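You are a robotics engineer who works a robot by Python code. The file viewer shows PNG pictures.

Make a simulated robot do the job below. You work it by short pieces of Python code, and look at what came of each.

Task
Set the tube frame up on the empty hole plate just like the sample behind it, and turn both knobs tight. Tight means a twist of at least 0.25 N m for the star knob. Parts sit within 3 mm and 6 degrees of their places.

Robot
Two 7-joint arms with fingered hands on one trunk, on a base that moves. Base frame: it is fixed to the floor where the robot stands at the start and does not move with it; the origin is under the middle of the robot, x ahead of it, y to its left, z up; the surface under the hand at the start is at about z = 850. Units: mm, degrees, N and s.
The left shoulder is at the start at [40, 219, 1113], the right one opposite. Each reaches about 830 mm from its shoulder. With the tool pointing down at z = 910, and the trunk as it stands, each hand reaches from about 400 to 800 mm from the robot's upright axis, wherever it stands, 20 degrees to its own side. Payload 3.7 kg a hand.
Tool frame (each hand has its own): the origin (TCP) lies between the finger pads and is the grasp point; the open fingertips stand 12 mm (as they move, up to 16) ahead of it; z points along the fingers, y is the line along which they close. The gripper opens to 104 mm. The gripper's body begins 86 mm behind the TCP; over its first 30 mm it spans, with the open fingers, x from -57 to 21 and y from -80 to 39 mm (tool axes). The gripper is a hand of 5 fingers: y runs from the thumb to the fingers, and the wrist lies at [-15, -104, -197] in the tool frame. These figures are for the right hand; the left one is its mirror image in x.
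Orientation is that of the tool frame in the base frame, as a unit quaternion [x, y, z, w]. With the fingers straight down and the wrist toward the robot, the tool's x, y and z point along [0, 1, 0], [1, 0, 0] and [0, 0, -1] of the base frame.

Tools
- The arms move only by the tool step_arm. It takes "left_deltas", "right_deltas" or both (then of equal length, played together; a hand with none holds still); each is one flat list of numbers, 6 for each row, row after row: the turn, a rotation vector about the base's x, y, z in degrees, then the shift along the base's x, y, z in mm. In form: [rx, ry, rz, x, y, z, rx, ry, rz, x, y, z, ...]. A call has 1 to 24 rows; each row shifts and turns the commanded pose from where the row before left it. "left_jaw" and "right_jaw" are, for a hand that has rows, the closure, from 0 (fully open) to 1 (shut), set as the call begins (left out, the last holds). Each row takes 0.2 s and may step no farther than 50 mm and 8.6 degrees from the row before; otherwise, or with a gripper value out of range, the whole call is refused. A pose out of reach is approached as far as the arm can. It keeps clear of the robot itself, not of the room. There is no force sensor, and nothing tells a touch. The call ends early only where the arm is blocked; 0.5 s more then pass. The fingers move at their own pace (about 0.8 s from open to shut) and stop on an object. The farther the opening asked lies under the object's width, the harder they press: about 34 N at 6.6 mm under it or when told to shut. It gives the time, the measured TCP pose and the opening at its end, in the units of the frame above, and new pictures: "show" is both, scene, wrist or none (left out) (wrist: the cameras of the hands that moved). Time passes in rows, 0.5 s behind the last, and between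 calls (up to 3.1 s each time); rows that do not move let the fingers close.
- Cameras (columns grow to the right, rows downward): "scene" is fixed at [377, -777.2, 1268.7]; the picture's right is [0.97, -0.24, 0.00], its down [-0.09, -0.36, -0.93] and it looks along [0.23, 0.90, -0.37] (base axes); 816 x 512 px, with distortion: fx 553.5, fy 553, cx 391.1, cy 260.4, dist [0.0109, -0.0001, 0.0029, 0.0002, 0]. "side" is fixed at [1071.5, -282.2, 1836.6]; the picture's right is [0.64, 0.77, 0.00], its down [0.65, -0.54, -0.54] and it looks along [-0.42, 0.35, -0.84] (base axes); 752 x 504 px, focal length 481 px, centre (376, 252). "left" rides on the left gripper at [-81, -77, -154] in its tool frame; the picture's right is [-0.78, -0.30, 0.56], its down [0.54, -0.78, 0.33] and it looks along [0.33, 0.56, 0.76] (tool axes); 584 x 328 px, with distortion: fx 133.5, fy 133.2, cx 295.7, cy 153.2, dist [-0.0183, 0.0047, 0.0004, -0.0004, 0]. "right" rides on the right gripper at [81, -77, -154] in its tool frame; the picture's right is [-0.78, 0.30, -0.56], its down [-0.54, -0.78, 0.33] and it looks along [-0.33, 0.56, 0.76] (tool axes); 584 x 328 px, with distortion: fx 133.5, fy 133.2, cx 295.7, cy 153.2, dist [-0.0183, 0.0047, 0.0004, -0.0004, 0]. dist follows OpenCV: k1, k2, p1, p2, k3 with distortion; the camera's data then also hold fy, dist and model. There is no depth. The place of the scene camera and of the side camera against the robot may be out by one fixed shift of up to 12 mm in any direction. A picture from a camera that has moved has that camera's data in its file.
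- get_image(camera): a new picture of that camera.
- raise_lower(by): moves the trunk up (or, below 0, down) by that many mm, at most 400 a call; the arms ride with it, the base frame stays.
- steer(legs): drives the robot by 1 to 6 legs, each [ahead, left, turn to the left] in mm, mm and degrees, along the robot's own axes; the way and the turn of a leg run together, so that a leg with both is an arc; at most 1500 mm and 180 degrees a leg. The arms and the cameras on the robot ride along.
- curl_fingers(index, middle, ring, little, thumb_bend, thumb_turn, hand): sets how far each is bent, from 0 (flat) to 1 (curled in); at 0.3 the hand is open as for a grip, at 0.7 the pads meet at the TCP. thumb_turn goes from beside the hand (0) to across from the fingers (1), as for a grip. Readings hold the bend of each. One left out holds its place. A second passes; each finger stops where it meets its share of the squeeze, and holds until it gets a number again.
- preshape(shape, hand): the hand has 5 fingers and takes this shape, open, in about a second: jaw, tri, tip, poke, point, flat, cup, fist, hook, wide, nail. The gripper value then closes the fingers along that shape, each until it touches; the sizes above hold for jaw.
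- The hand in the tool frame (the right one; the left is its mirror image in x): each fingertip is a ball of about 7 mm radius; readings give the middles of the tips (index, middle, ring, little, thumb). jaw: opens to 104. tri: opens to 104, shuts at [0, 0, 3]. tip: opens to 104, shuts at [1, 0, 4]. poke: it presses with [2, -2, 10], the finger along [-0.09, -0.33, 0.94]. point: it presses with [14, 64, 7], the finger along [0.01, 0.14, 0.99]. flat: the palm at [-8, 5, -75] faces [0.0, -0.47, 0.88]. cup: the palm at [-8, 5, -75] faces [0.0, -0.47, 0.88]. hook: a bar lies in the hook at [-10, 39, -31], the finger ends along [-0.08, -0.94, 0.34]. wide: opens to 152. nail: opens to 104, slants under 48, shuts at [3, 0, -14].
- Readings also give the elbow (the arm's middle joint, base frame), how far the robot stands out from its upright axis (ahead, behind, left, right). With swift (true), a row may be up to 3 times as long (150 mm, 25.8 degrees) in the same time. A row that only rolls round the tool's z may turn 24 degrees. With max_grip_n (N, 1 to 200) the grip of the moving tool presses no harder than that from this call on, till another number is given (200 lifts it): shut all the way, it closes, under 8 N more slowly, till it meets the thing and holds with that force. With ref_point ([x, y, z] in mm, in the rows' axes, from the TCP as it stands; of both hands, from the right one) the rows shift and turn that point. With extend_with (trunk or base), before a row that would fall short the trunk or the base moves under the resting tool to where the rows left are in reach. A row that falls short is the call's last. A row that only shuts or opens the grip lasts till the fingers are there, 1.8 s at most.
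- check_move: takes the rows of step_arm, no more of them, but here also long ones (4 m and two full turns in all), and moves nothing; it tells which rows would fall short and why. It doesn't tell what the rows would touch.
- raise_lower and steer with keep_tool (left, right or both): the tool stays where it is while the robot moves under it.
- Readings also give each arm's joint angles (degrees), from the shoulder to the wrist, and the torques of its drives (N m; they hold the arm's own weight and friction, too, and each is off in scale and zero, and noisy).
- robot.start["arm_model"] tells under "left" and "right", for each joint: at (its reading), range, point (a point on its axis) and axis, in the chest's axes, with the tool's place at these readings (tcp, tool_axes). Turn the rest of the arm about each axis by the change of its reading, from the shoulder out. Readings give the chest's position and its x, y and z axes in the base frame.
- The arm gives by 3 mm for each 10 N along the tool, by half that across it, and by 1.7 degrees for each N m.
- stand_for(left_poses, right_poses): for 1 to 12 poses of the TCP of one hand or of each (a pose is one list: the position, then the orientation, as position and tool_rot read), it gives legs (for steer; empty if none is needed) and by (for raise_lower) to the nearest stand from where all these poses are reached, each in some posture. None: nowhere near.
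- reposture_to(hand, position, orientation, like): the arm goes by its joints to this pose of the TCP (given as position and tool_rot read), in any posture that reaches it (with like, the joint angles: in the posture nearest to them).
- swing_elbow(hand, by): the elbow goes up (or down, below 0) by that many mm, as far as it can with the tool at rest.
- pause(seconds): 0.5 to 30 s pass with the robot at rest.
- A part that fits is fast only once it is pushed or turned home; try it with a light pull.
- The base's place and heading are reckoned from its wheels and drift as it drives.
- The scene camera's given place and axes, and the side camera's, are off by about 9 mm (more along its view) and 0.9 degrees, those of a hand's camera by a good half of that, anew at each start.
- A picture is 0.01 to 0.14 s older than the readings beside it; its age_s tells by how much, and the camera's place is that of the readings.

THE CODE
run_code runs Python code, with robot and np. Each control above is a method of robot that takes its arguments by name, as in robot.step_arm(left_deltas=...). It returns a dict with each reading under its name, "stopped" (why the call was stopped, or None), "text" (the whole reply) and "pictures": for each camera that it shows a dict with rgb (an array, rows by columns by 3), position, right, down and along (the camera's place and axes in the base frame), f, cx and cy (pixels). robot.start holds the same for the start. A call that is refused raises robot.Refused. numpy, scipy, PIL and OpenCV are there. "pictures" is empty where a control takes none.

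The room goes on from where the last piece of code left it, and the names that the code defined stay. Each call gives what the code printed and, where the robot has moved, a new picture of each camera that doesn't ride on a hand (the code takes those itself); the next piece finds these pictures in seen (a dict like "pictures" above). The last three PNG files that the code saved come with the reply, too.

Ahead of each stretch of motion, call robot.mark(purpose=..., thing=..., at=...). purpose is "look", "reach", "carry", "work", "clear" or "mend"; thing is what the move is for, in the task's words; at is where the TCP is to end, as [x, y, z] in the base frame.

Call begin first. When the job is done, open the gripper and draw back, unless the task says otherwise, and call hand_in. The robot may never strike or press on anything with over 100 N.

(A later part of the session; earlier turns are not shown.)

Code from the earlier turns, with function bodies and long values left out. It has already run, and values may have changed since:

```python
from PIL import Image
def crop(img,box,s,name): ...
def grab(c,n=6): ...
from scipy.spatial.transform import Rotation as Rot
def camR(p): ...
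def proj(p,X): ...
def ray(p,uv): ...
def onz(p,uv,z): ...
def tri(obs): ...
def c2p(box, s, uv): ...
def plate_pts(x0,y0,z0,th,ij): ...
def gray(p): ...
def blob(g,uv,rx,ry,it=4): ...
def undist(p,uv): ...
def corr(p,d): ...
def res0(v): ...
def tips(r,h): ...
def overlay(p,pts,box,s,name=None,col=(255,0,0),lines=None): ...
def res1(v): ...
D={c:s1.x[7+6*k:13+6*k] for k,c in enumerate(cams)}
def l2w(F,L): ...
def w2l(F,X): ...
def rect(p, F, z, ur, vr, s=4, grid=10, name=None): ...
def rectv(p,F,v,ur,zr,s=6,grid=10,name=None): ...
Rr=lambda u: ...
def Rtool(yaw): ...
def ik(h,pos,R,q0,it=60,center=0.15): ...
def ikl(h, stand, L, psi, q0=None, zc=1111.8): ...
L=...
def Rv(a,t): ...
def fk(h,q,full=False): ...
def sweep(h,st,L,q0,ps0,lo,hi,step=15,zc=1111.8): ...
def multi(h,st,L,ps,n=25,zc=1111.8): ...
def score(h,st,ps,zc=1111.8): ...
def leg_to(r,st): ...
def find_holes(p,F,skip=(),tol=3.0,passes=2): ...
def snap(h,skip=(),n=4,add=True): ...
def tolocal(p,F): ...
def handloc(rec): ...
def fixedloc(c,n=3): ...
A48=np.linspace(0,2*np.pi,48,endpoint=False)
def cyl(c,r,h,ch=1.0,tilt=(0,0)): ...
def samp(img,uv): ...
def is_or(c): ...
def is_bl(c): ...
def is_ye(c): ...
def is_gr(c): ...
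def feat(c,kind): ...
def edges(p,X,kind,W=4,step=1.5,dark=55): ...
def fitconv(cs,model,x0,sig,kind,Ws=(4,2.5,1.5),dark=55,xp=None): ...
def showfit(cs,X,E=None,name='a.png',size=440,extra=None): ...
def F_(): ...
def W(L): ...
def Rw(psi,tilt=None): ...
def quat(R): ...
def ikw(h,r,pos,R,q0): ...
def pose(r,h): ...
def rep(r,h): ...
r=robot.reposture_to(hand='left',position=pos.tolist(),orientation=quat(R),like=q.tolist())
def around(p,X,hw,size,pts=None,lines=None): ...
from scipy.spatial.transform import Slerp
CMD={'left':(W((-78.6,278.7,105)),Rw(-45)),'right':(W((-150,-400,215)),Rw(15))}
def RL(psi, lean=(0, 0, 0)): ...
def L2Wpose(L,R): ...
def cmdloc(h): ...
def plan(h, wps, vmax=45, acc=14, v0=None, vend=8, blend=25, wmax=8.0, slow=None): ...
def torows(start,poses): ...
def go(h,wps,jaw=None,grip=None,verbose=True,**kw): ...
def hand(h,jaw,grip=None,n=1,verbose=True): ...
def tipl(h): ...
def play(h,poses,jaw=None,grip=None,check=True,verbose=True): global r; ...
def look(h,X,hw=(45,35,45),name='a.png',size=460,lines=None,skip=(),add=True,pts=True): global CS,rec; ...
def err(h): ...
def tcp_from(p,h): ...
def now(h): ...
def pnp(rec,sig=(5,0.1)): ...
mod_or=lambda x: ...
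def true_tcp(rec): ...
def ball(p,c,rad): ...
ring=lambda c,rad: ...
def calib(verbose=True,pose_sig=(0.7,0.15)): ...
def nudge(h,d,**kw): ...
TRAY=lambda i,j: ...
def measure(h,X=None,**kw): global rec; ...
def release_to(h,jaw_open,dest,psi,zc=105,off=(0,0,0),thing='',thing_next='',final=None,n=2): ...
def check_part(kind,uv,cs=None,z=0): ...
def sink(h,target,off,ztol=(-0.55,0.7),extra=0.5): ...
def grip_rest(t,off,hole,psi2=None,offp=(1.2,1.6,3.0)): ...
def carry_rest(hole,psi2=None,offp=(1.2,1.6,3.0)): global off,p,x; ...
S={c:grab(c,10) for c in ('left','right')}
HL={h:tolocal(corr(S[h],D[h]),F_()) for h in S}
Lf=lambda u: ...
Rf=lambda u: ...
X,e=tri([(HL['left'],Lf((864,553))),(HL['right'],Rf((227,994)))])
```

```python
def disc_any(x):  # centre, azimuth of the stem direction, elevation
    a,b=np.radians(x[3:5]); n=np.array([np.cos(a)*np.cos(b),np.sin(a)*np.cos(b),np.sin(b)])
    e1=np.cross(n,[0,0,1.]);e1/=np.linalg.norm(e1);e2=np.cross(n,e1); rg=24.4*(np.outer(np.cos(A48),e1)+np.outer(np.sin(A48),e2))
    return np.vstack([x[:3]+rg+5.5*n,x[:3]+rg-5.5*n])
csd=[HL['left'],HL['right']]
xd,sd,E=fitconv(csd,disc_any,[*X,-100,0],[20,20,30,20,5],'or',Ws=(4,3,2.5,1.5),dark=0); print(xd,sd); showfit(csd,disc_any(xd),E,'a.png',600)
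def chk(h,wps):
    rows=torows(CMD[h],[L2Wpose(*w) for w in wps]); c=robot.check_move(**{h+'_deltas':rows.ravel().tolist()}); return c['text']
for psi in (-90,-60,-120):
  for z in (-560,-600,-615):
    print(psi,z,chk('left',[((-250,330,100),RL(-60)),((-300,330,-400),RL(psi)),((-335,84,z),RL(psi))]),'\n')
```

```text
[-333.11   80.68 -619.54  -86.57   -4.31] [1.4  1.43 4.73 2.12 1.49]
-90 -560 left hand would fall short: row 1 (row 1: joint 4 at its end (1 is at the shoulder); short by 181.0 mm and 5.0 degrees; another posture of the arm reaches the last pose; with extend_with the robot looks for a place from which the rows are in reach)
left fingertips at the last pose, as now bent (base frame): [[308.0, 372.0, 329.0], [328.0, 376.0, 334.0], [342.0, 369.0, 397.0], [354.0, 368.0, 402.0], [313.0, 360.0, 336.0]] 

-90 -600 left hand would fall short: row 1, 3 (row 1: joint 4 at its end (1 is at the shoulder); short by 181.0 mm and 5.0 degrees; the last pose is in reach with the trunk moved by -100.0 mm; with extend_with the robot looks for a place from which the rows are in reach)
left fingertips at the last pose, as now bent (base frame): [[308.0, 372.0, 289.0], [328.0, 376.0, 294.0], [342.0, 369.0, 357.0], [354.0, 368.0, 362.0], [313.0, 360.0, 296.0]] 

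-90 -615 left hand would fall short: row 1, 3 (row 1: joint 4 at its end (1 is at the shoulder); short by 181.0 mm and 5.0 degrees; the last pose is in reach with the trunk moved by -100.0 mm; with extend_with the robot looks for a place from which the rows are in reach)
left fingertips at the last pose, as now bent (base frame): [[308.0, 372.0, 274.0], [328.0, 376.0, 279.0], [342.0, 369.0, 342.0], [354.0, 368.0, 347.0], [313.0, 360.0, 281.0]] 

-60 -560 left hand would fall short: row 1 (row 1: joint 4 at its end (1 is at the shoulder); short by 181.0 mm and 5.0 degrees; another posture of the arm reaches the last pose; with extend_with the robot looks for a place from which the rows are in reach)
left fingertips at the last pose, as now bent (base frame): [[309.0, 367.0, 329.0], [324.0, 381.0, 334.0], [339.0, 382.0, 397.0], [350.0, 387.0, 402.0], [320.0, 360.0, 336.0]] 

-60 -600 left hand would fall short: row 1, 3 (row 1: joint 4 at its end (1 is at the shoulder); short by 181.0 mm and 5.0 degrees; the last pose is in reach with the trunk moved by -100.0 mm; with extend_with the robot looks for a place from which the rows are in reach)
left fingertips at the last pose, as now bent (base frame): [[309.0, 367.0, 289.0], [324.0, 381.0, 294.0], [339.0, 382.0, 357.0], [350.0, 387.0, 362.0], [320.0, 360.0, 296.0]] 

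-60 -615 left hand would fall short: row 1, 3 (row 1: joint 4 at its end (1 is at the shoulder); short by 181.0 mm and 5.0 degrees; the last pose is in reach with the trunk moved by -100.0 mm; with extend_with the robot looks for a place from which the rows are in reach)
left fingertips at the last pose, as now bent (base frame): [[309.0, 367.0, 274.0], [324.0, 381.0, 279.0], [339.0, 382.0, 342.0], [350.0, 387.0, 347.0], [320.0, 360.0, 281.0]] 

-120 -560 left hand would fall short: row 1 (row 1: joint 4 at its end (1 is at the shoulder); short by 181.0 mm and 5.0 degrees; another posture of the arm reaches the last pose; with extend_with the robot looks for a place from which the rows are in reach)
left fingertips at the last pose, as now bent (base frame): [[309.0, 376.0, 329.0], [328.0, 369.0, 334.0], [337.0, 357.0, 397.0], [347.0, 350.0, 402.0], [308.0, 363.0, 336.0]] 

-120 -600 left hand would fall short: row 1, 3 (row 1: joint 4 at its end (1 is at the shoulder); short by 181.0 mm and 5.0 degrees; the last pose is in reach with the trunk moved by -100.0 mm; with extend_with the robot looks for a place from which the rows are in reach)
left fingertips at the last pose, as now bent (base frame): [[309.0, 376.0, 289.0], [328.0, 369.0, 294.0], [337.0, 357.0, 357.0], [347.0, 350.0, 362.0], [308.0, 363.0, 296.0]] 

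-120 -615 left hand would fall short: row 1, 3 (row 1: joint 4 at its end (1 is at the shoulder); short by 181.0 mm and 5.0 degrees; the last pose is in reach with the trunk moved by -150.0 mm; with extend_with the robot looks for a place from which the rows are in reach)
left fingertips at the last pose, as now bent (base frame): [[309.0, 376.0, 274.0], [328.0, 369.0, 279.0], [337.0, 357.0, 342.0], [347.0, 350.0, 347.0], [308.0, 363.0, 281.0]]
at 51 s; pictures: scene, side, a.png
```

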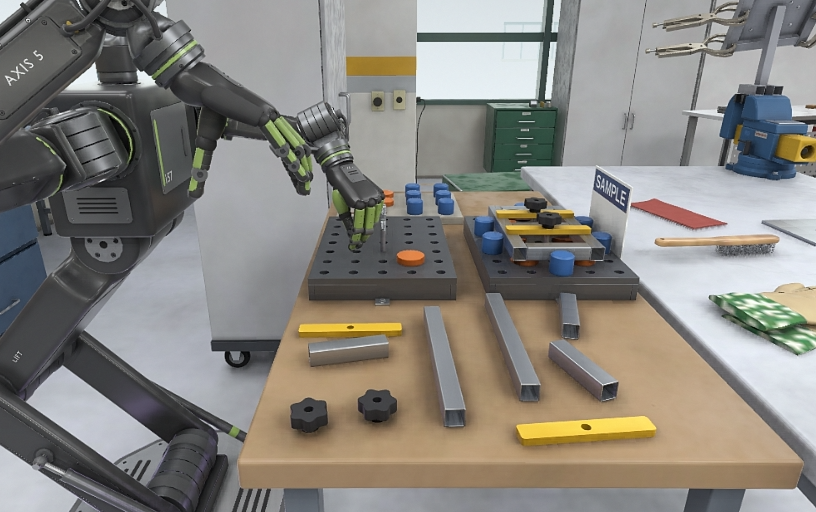

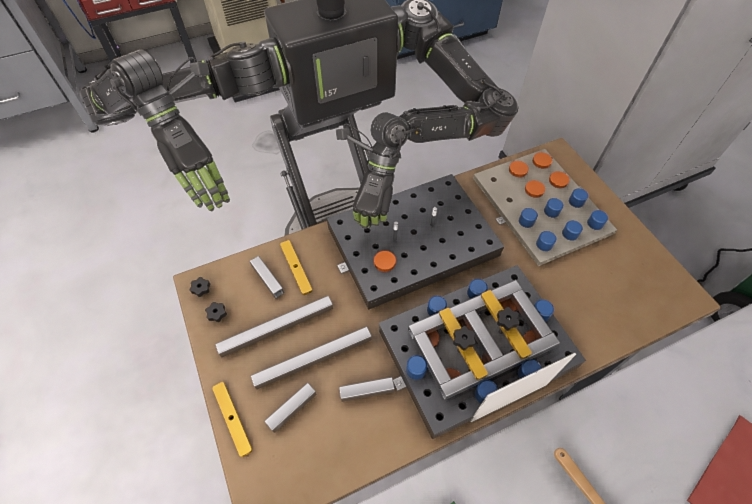

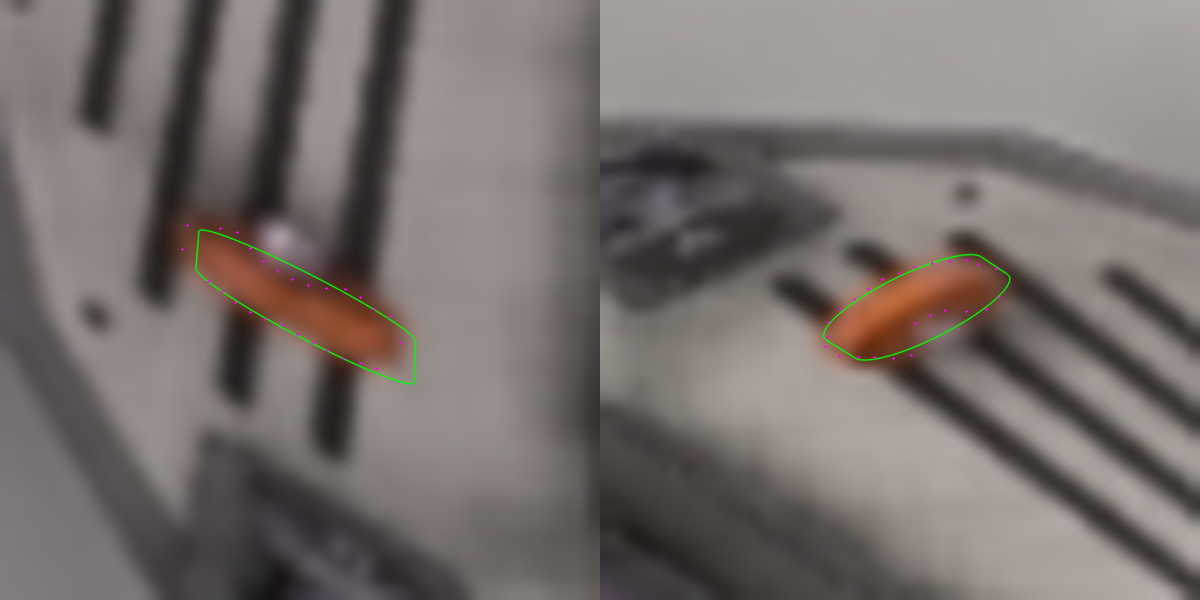

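```python
for n,a,b in [('anchor',(862,592),(192,974)),('band',(915,641),(142,984)),('anchorR',(892,424),(313,1066)),('bandR',(943,438),(284,1082)),('rim',(797,478),(345,1040))]:
    print(n,tri([(HL['left'],Lf(a)),(HL['right'],Rf(b))]))
def simpath(h,wps,q0,dz=0,n=6,start=None):
    A=np.array(r['chest axes']); c=np.array(r['chest position'])+[0,0,dz]; q=np.array(q0,float)
    prev=cmdloc(h) if start is None else start
    for Lc,R in wps:
        sl=Slerp([0,1],Rot.from_matrix([prev[1],R])); worst=(999,None); emax=0
        for t in np.linspace(0,1,n+1)[1:]:
            p,Rw_=L2Wpose(np.array(prev[0])*(1-t)+np.array(Lc)*t,sl(t).as_matrix())
            q,e,m,el=ik(h,A@(p-c),A@Rw_,q,it=25,center=0.1); emax=max(emax,e)
            if m<worst[0]: worst=(m,q.copy())
        print(np.round(Lc),'q',q.round(),'emax %.1f'%emax,'min margin %d'%worst[0],'elbow',w2l(F_(),A.T@el+c)[0].round()); prev=(Lc,R)
    return q
wps=[((-50,-100,110),RL(-45)),((-60,250,110),RL(-55)),((-290,430,60),RL(-88)),((-310,380,-230),RL(-88))]
q=simpath('left',wps,r['left_joint angles'])
print(chk('left',wps))
q=simpath('left',[((-310,250,-430),RL(-88)),((-325,90,-500),RL(-88)),((-333,82,-610),RL(-88))],q,dz=-130,start=((-310,380,-360),RL(-88)))
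```

```text
anchor (array([-335.94,  138.46, -591.64]), [[2.5, 2.8], [2.9, -0.2]])
band (array([-393.13,  156.69, -583.48]), [[2.3, 2.8], [2.6, -0.1]])
anchorR (array([-347.25, -168.27, -645.79]), [[1.0, 0.6], [0.9, -0.3]])
bandR (array([-394.92, -166.85, -587.02]), [[0.5, 0.3], [0.4, -0.1]])
rim (array([ -366.72,   425.81, -3929.9 ]), [[-1.3, -1.8], [-2.1, 0.2]])
[ -50 -100  110] q [ 96.  15. -81. 104.  71. -73.  47.] emax 0.0 min margin 36 elbow [-132.  273.  259.]
[-60 250 110] q [ 85.  74. -68. 114. 105. -70. -15.] emax 0.0 min margin 24 elbow [-334.  512.  224.]
[-290  430   60] q [ 78. 118. -78. 115. 133. -90. -91.] emax 0.0 min margin 24 elbow [-570.  502.  257.]
[-310  380 -230] q [  49.   93. -110.  106.  138.  -35. -124.] emax 0.0 min margin 26 elbow [-443.  531.  219.]
every row is in reach
left fingertips at the last pose, as now bent (base frame): [[406.0, 652.0, 659.0], [426.0, 657.0, 664.0], [440.0, 650.0, 727.0], [452.0, 650.0, 732.0], [412.0, 640.0, 666.0]]
[-310  250 -430] q [ 14.  73. -78. 110.  96. -21. -82.] emax 0.0 min margin 28 elbow [-411.  511.  -11.]
[-325   90 -500] q [  3.  44. -70. 101.  47. -30. -43.] emax 0.0 min margin 34 elbow [-422.  418. -147.]
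[-333   82 -610] q [  7.  30. -78.  70.  76. -16. -75.] emax 0.0 min margin 47 elbow [-404.  355. -187.]
at 51 s; pictures: scene, side
```

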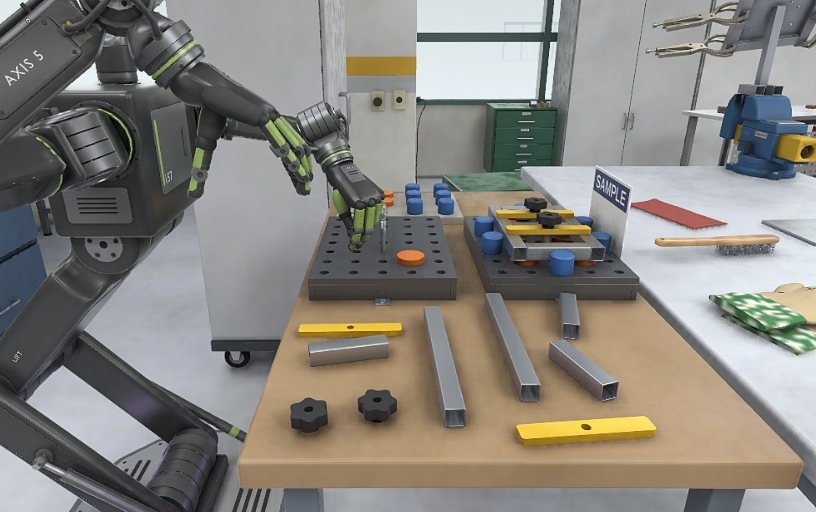

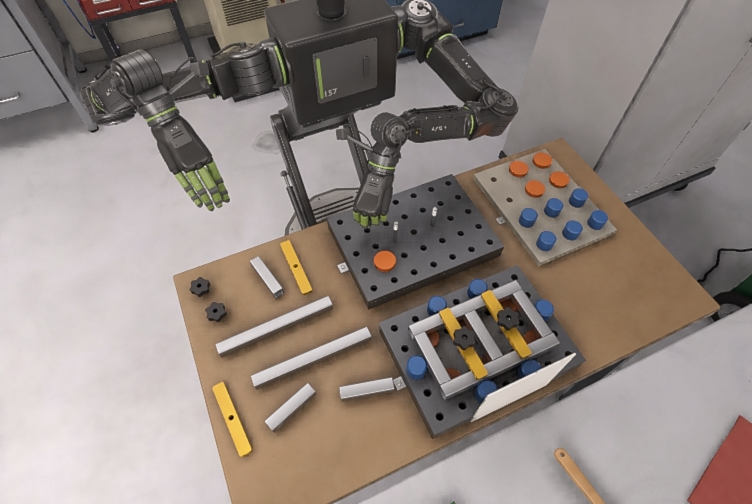

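```python
robot.mark(purpose='mend',thing='fallen orange rest',at=W((-333,82,-608)).tolist())
wps=[((-50,-100,110),RL(-45)),((-60,250,110),RL(-55)),((-265,400,90),RL(-72)),((-285,380,-200),RL(-80))]
ps=plan('left',wps,blend=90,vmax=42); print(len(ps))
play('left',ps[:24],jaw=0.55); print(w2l(F_(),r['left_elbow']))
```

```text
24
left t 56.3 stop None pos [-284.99  378.93 -199.87] psi -79.93 z-lean [-0.02  0.11] gap 46.5 q [  59.   97. -112.  110.  133.  -36. -110.] bend [0.52, 0.52, 0.95, 0.96, 0.52, 1.0]
   rows 24 err [ 0.01 -1.07  0.13]
[[-461.3   533.27  227.63]]
at 56 s; pictures: scene, side
```

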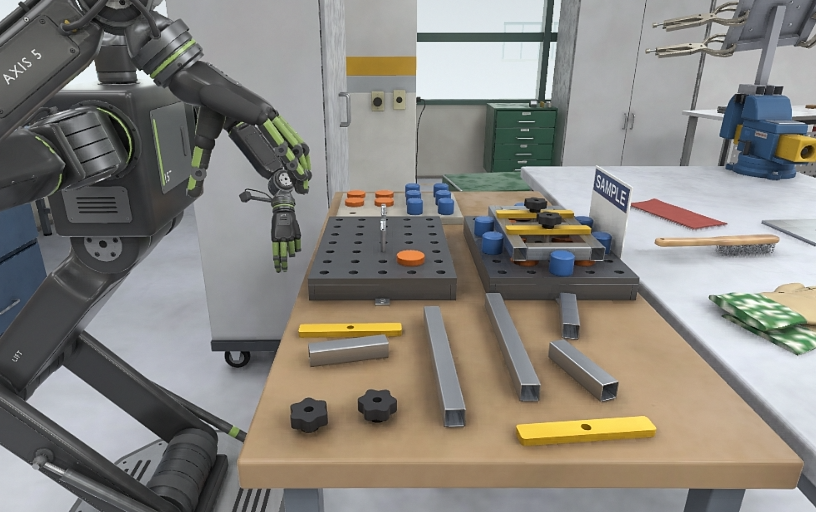

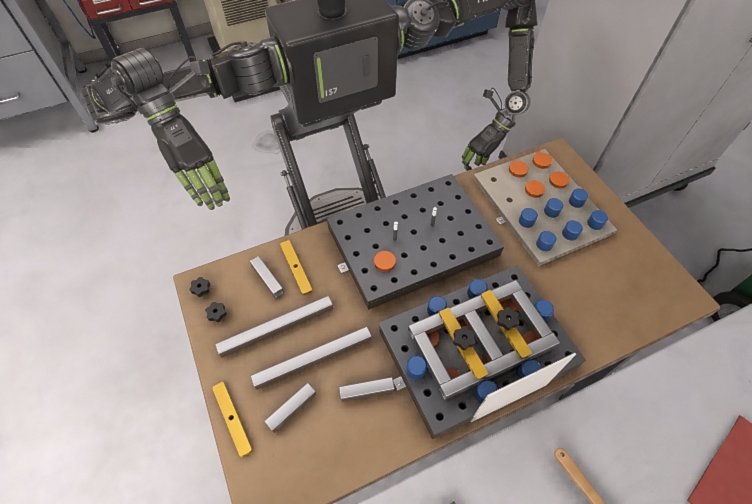

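```python
def hcam(h,n=6): return tolocal(corr(grab(h,n),D[h]),F_())
V=[hcam('left')]; c0=np.array(r['chest position'])
r=robot.raise_lower(by=-130); print(r['stopped'],np.array(r['chest position'])-c0,r['trunk travel left (down, up)'])
for h in CMD:
    CMD[h]=(CMD[h][0]+[0,0,-130],CMD[h][1]); rep(r,h); print(err(h))
V.append(hcam('left')); VR=hcam('right')
xd,sd,E=fitconv(V+[VR],disc_any,xd,[20,20,30,20,5],'or',Ws=(6,4,2.5,1.5),dark=0); print(xd,sd); showfit(V+[VR],disc_any(xd),E,'a.png')
wps=[((-305,260,-420),RL(-87)),((-325,90,-500),RL(-87))]
print(chk('left',wps+[((-333,82,-610),RL(-87))]))
```

```text
None [  -1.3    1.  -128.7] [-224.0, 248.0]
left t 58.4 stop None pos [-283.85  380.15 -329.37] psi -79.93 z-lean [-0.02  0.11] gap 46.5 q [  61.   97. -114.  110.  132.  -36. -110.] bend [0.52, 0.52, 0.95, 0.96, 0.52, 1.0]
[1.15 0.15 0.63]
right t 58.4 stop None pos [-150.38 -396.69   84.63] psi 14.91 z-lean [ 0.1  -0.06] gap 103.5 q [108.  95. -65. 119. 103. -91.  12.] bend [0.3, 0.3, 0.3, 0.3, 0.3, 0.97]
[-0.49  3.12  1.37]
[-332.16   80.28 -614.55  -86.72   -0.29] [0.5  0.51 0.71 2.32 1.63]
every row is in reach
left fingertips at the last pose, as now bent (base frame): [[304.0, 340.0, 278.0], [322.0, 337.0, 278.0], [345.0, 370.0, 337.0], [356.0, 369.0, 344.0], [325.0, 399.0, 279.0]]
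at 58 s; pictures: scene, side, a.png
```

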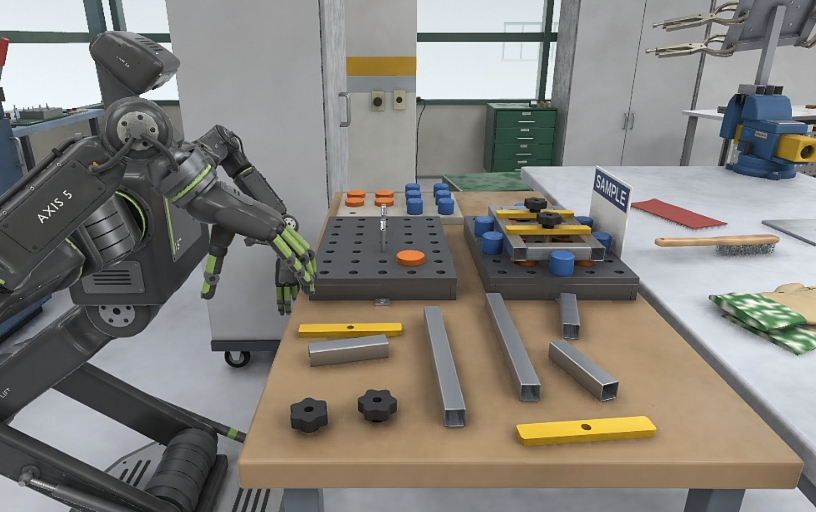

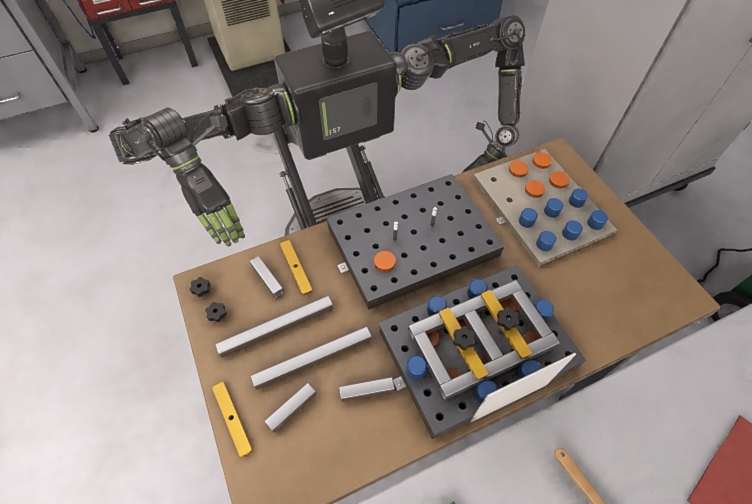

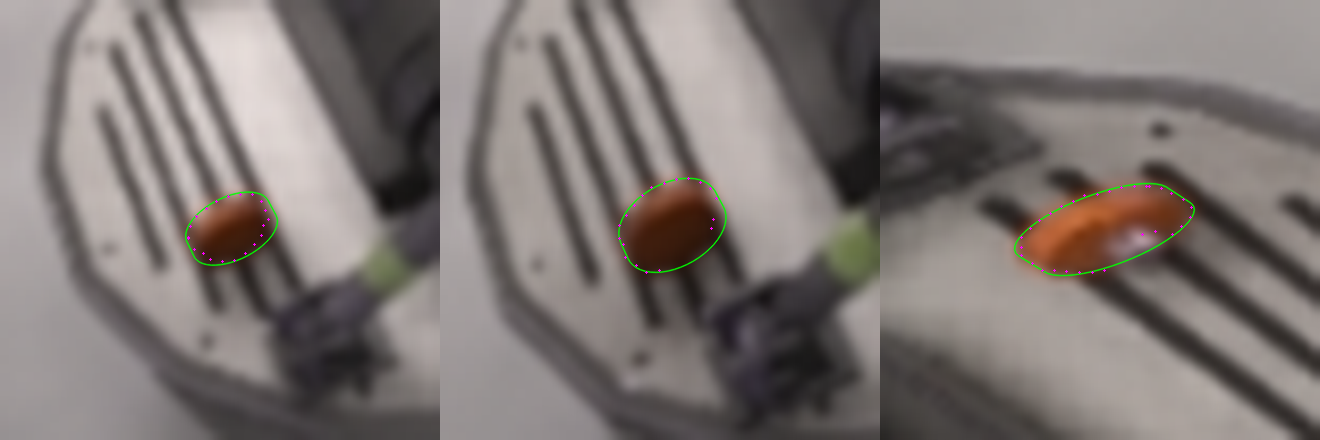

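```python
go('left',[((-305,240,-440),RL(-87)),((-332,80.5,-500),RL(-87)),((-332,80.5,-560),RL(-87))],blend=50,vmax=35,acc=10,vend=5)
print(w2l(F_(),r['left_elbow']))
V.append(hcam('left')); VR=hcam('right')
xd,sd,E=fitconv(V[1:]+[VR],disc_any,xd,[20,20,30,20,5],'or',Ws=(6,4,2.5,1.5),dark=0); print(xd,sd); showfit(V[1:]+[VR],disc_any(xd),E,'a.png')
T=tipl('left'); print(T)
Image.fromarray(np.hstack([around(p,xd[:3]+[0,0,30],60,700,T) for p in (V[-1],VR)])).save('b.png')
```

```text
left t 62.3 stop None pos [-332.     82.47 -559.57] psi -86.94 z-lean [-0.08 -0.24] gap 46.5 q [  42.   28. -135.   86.  132.   17.  -90.] bend [0.52, 0.52, 0.95, 0.96, 0.52, 1.0]
   rows 14 err [0.   1.97 0.43]
[[-262.17  354.86 -127.27]]
[-331.87   79.57 -616.35  -85.36    0.75] [0.4  0.39 0.94 1.07 1.16]
[[-339.9    52.28 -563.43]
 [-321.11   52.89 -562.86]
 [-306.36   91.48 -505.44]
 [-296.5    92.84 -497.66]
 [-333.32  114.53 -563.01]]
at 62 s; pictures: scene, side, a.png, b.png
```

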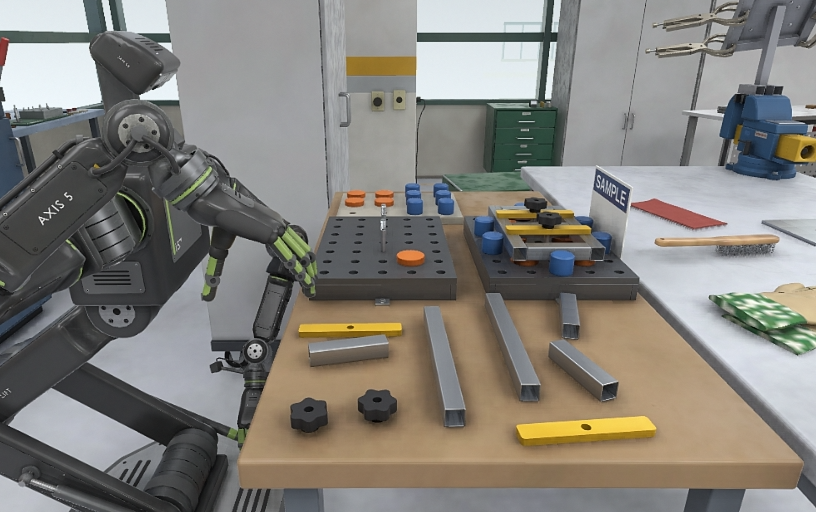

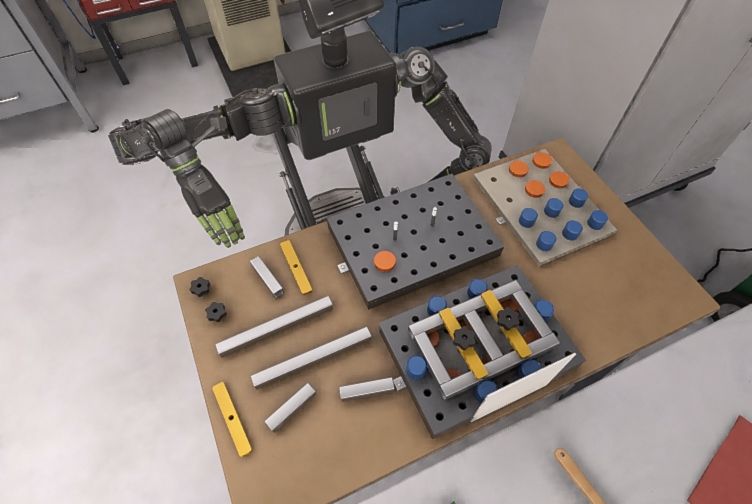

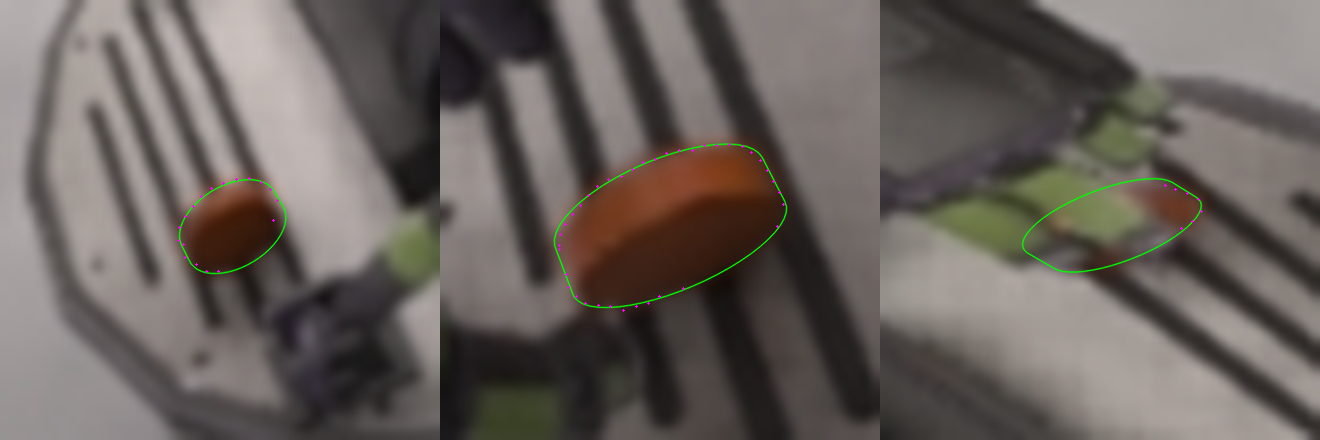

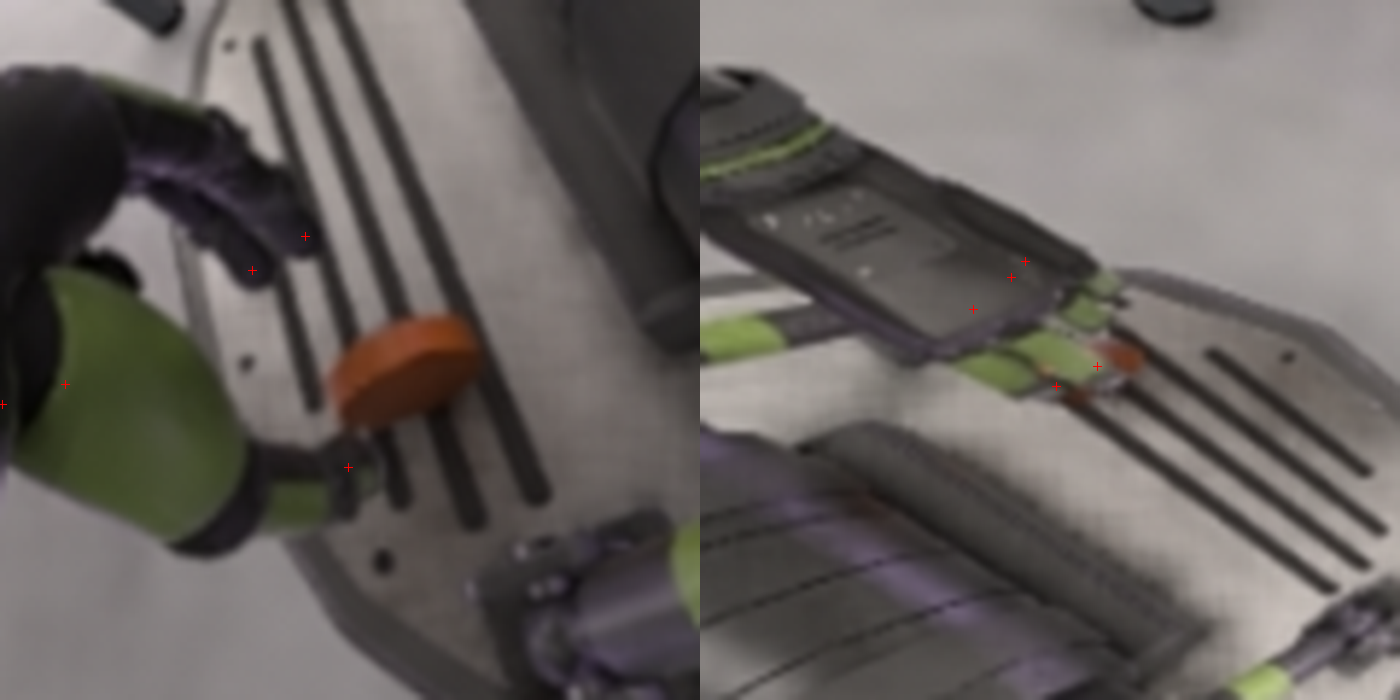

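```python
go('left',[((-332,78.6,-599.6),RL(-85.5))],vend=4,acc=6); print(w2l(F_(),r['left_elbow']))
V.append(hcam('left'))
xd2,sd,E=fitconv(V[-2:],disc_any,xd,[5,5,5,10,5],'or',Ws=(4,2.5,1.5),dark=0); print(xd2,sd); print(tipl('left'))
Image.fromarray(np.hstack([around(V[-1],xd[:3]+[0,0,10],40,600,tipl('left')),showfit(V[-1:],disc_any(xd2),E[-1:],None,600)])).save('b.png')
```

```text
left t 63.5 stop None pos [-331.93   79.39 -599.87] psi -85.67 z-lean [-0.13  0.09] gap 46.5 q [  32.   27. -123.   74.  120.    9.  -85.] bend [0.52, 0.52, 0.95, 0.96, 0.52, 1.0]
   rows 4 err [ 0.07  0.79 -0.27]
[[-300.69  344.84 -157.77]]
[-331.04   78.35 -620.1   -84.13   -0.67] [0.9  0.86 1.89 1.02 1.24]
[[-339.17   49.06 -603.9 ]
 [-320.39   50.08 -603.35]
 [-306.44   88.64 -545.71]
 [-296.61   90.17 -537.93]
 [-333.96  111.43 -603.11]]
at 63 s; pictures: scene, side, b.png
```

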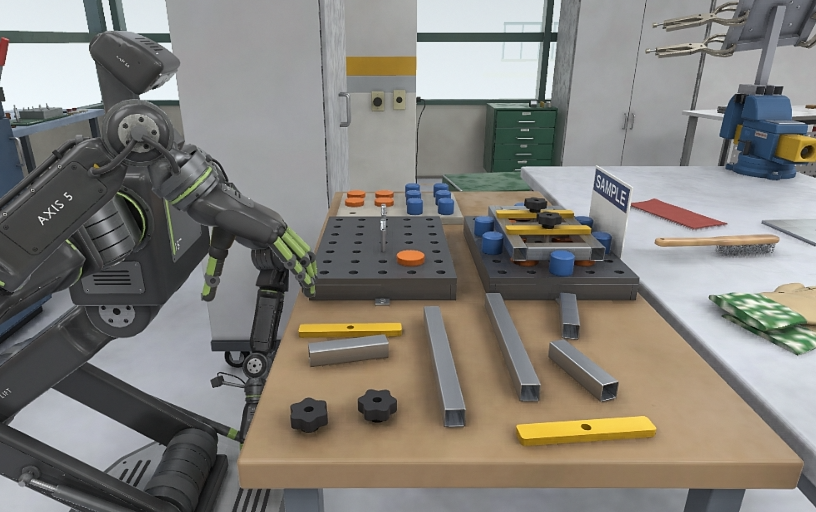

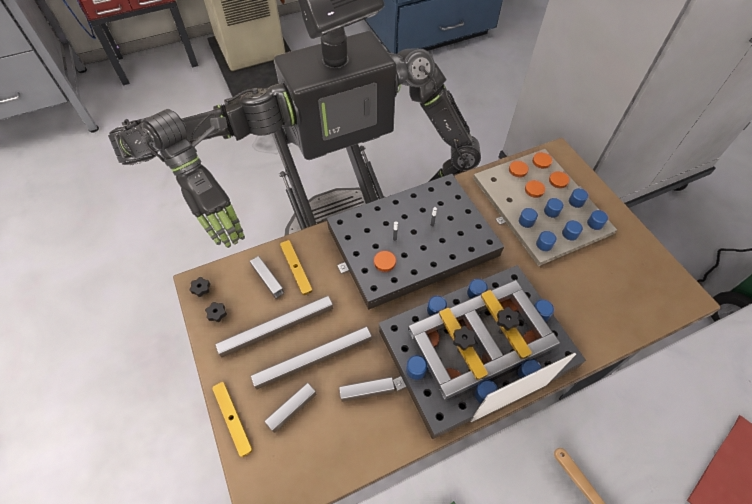

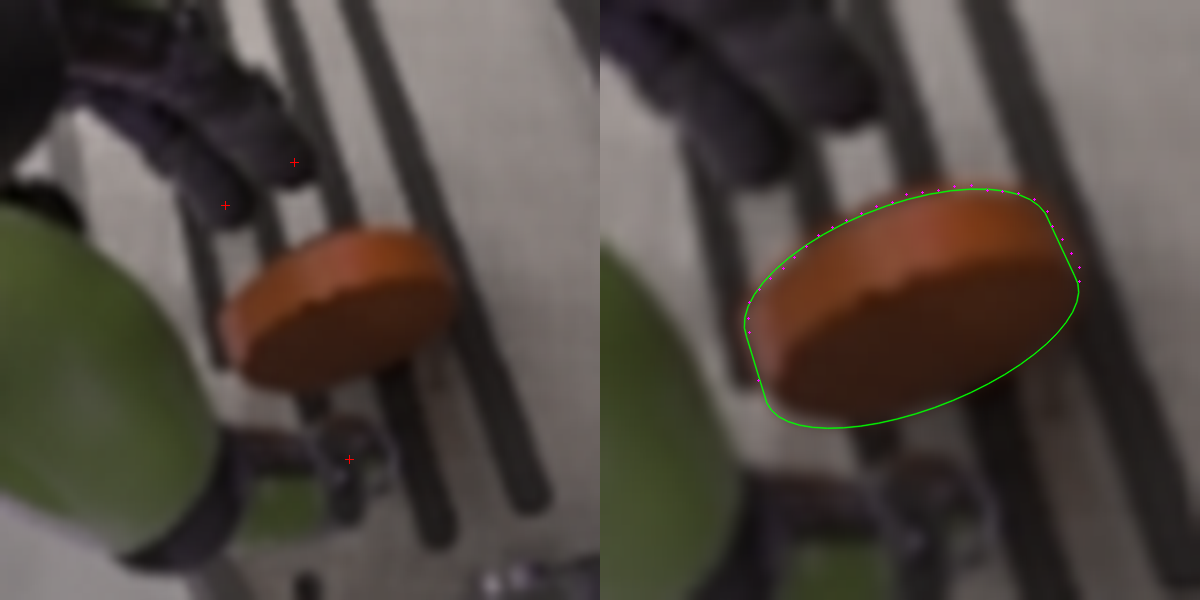

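```python
hand('left',1.0,grip=8,n=3); print(r['left_fingertips'])
a=around(hcam('left'),xd[:3]+[0,0,10],40,600,tipl('left'))
if 4<r['left_finger_gap']<16:
    nudge('left',(0,0,40),v0=3,acc=6,vend=8); print(r['left_fingertips'],w2l(F_(),r['left_elbow']))
b=around(hcam('left'),cmdloc('left')[0]+[0,0,-8],40,600,tipl('left'))
Image.fromarray(np.hstack([a,b])).save('b.png')
```

```text
left t 65.8 stop None pos [-331.8    78.9  -599.57] psi -85.67 z-lean [-0.23 -0.04] gap 4.2 q [  32.   27. -123.   74.  120.    9.  -85.] bend [0.67, 0.68, 0.99, 1.0, 0.67, 1.0]
   rows 3 err [0.2  0.3  0.03]
[[-9.8, 8.1, 4.8], [9.3, 10.1, 3.8], [25.0, -7.2, -60.9], [36.5, -7.4, -67.4], [0.0, -14.8, 3.3]]
left t 67.1 stop None pos [-330.76   79.27 -559.07] psi -85.78 z-lean [-0.13  0.09] gap 4.4 q [  42.   28. -134.   86.  135.   17.  -92.] bend [0.67, 0.68, 1.0, 1.0, 0.67, 1.0]
   rows 4 err [1.24 0.67 0.53]
[[-9.1, 8.2, 5.1], [9.3, 10.1, 3.8], [24.6, -4.4, -65.7], [37.0, -4.5, -70.1], [0.0, -14.8, 3.3]] [[-260.34  350.58 -127.07]]
at 67 s; pictures: scene, side, b.png
```

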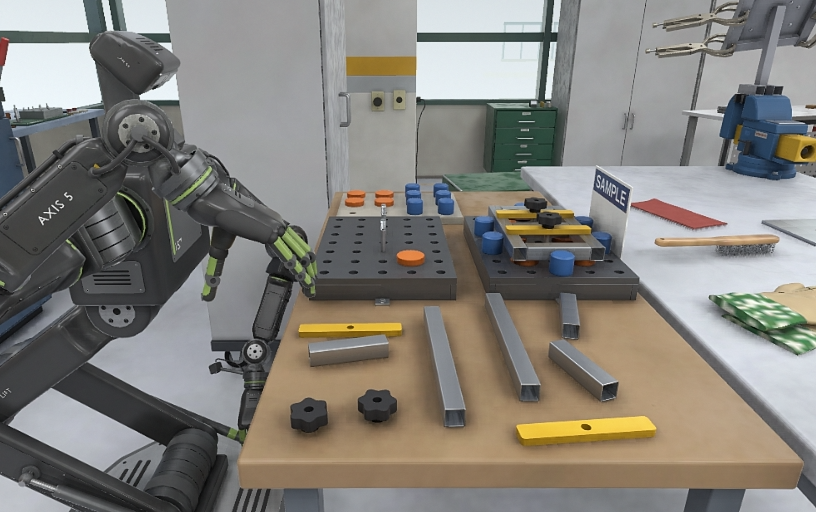

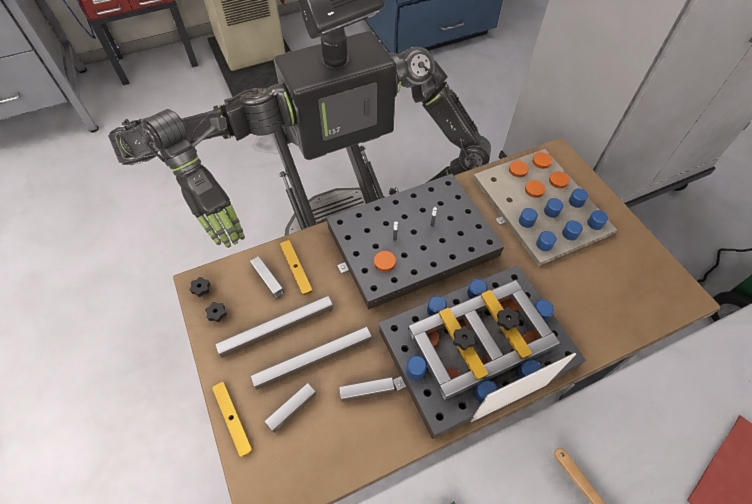

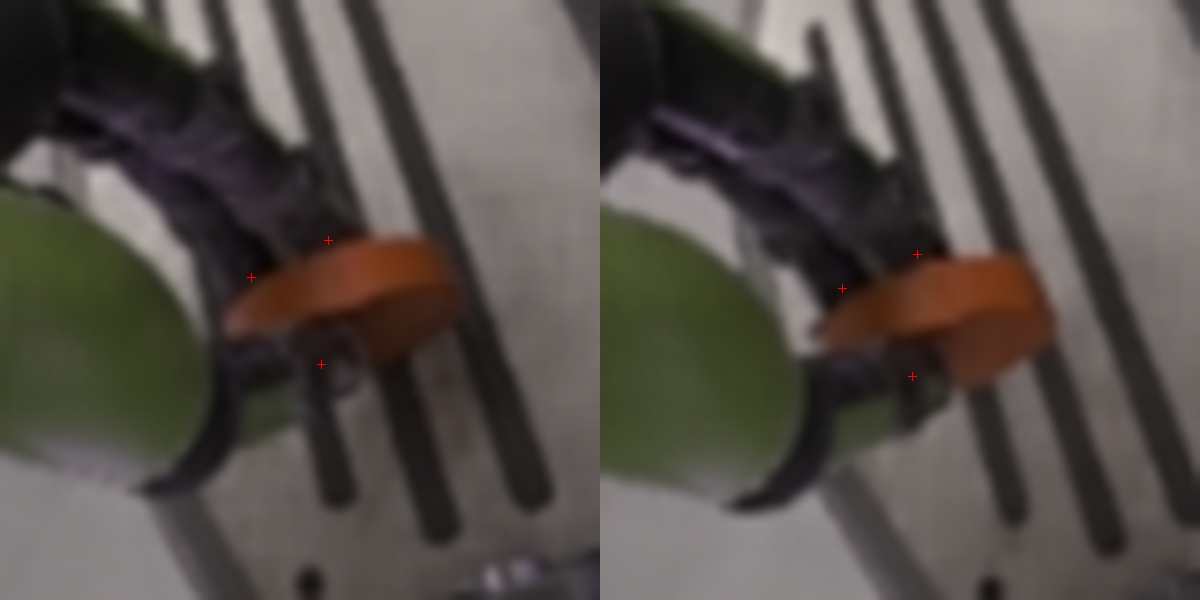

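```python
robot.mark(purpose='mend',thing='fallen orange rest',at=W((-50,-75,40)).tolist())
r=robot.raise_lower(by=130); print(r['stopped'],np.array(r['chest position'])-c0)
for h in CMD:
    CMD[h]=(CMD[h][0]+[0,0,130],CMD[h][1]); rep(r,h); print(err(h))
print(w2l(F_(),r['left_elbow']))
go('left',[((-325,300,-370),RL(-82))],vmax=30,acc=10); print(w2l(F_(),r['left_elbow']),r['left_fingertips'])
around(hcam('left'),cmdloc('left')[0]+[0,0,-8],40,600,tipl('left'));
Image.fromarray(around(hcam('left'),cmdloc('left')[0]+[0,0,-8],40,600,tipl('left'))).save('b.png')
```

```text
None [-0.3 -0.7  0.3]
left t 69.2 stop None pos [-331.03   79.1  -429.37] psi -85.78 z-lean [-0.23 -0.04] gap 3.9 q [  42.   28. -134.   86.  135.   17.  -92.] bend [0.67, 0.68, 1.0, 1.0, 0.67, 1.0]
[0.97 0.5  0.23]
right t 69.2 stop None pos [-151.33 -399.83  212.33] psi 14.91 z-lean [0. 0.] gap 103.5 q [107.  95. -65. 119. 102. -91.  12.] bend [0.3, 0.3, 0.3, 0.3, 0.3, 0.97]
[-1.43 -0.02 -0.93]
[[-261.44  351.22   -0.47]]
left t 72.2 stop None pos [-324.06  301.24 -369.07] psi -82.22 z-lean [0.09 0.13] gap 3.9 q [   2.   67.  -70.   92.  128.  -20. -117.] bend [0.67, 0.68, 1.0, 1.0, 0.67, 1.0]
   rows 10 err [0.94 1.24 0.93]
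[[-430.37  500.54   84.83]] [[-10.0, 7.8, 5.4], [8.4, 8.5, 4.1], [24.6, -4.2, -65.0], [37.0, -4.5, -70.1], [-0.4, -13.0, 2.9]]
at 72 s; pictures: scene, side, b.png
```

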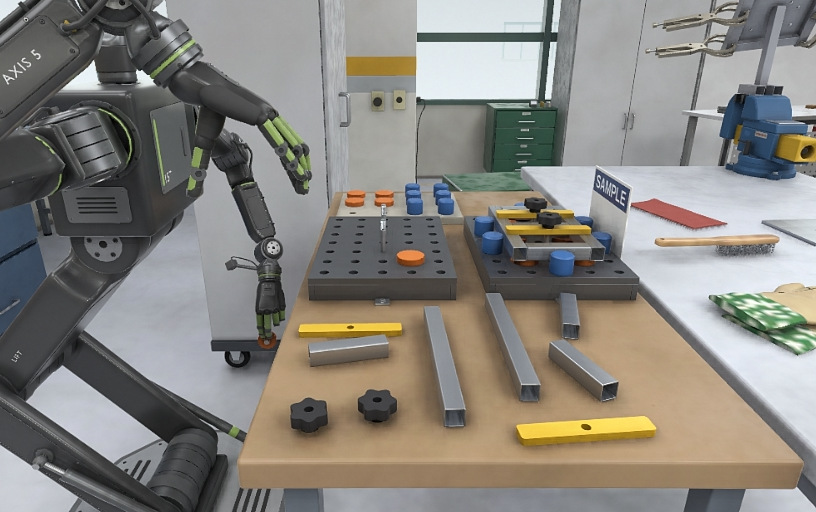

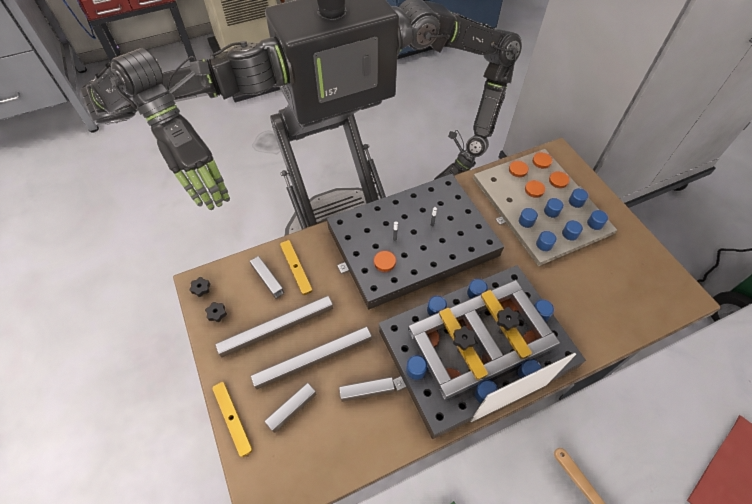

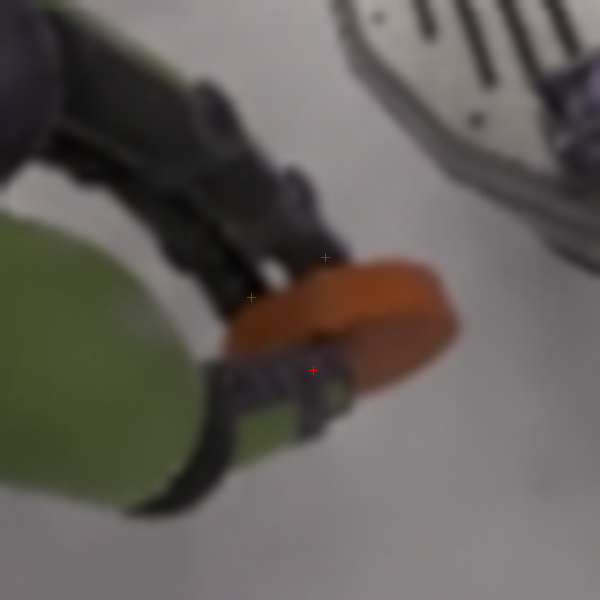

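```python
def inhand_disc(x0=None,name='a.png',cams=('scene',)):
    global csd
    csd=[hcam('left')]+[fixedloc(c) for c in cams]; p,R=cmdloc('left')
    if x0 is None: x0=[*(p+R@[0,0,15]),np.degrees(np.arctan2(R[1,1],R[0,1])),np.degrees(np.arcsin(R[2,1]))]
    x,sd,E=fitconv(csd,disc_any,x0,[8,8,8,20,20],'or',Ws=(6,4,2.5,1.5),dark=70); showfit(csd,disc_any(x),E,name,460)
    a,b=np.radians(x[3:5]); n=np.array([np.cos(a)*np.cos(b),np.sin(a)*np.cos(b),np.sin(b)])
    print('disc',x,sd,'in tool: centre',R.T@(x[:3]-p),'stem dir',R.T@n); return x,R.T@(x[:3]-p),R.T@n
xd,ct,nt=inhand_disc()
```

```text
disc [-324.43  304.51 -387.65  -85.8     3.4 ] [0.67 1.66 1.72 2.86 3.56] in tool: centre [ 1.19 -4.39 17.65] stem dir [-0.07  1.   -0.06]
at 72 s; pictures: a.png
```

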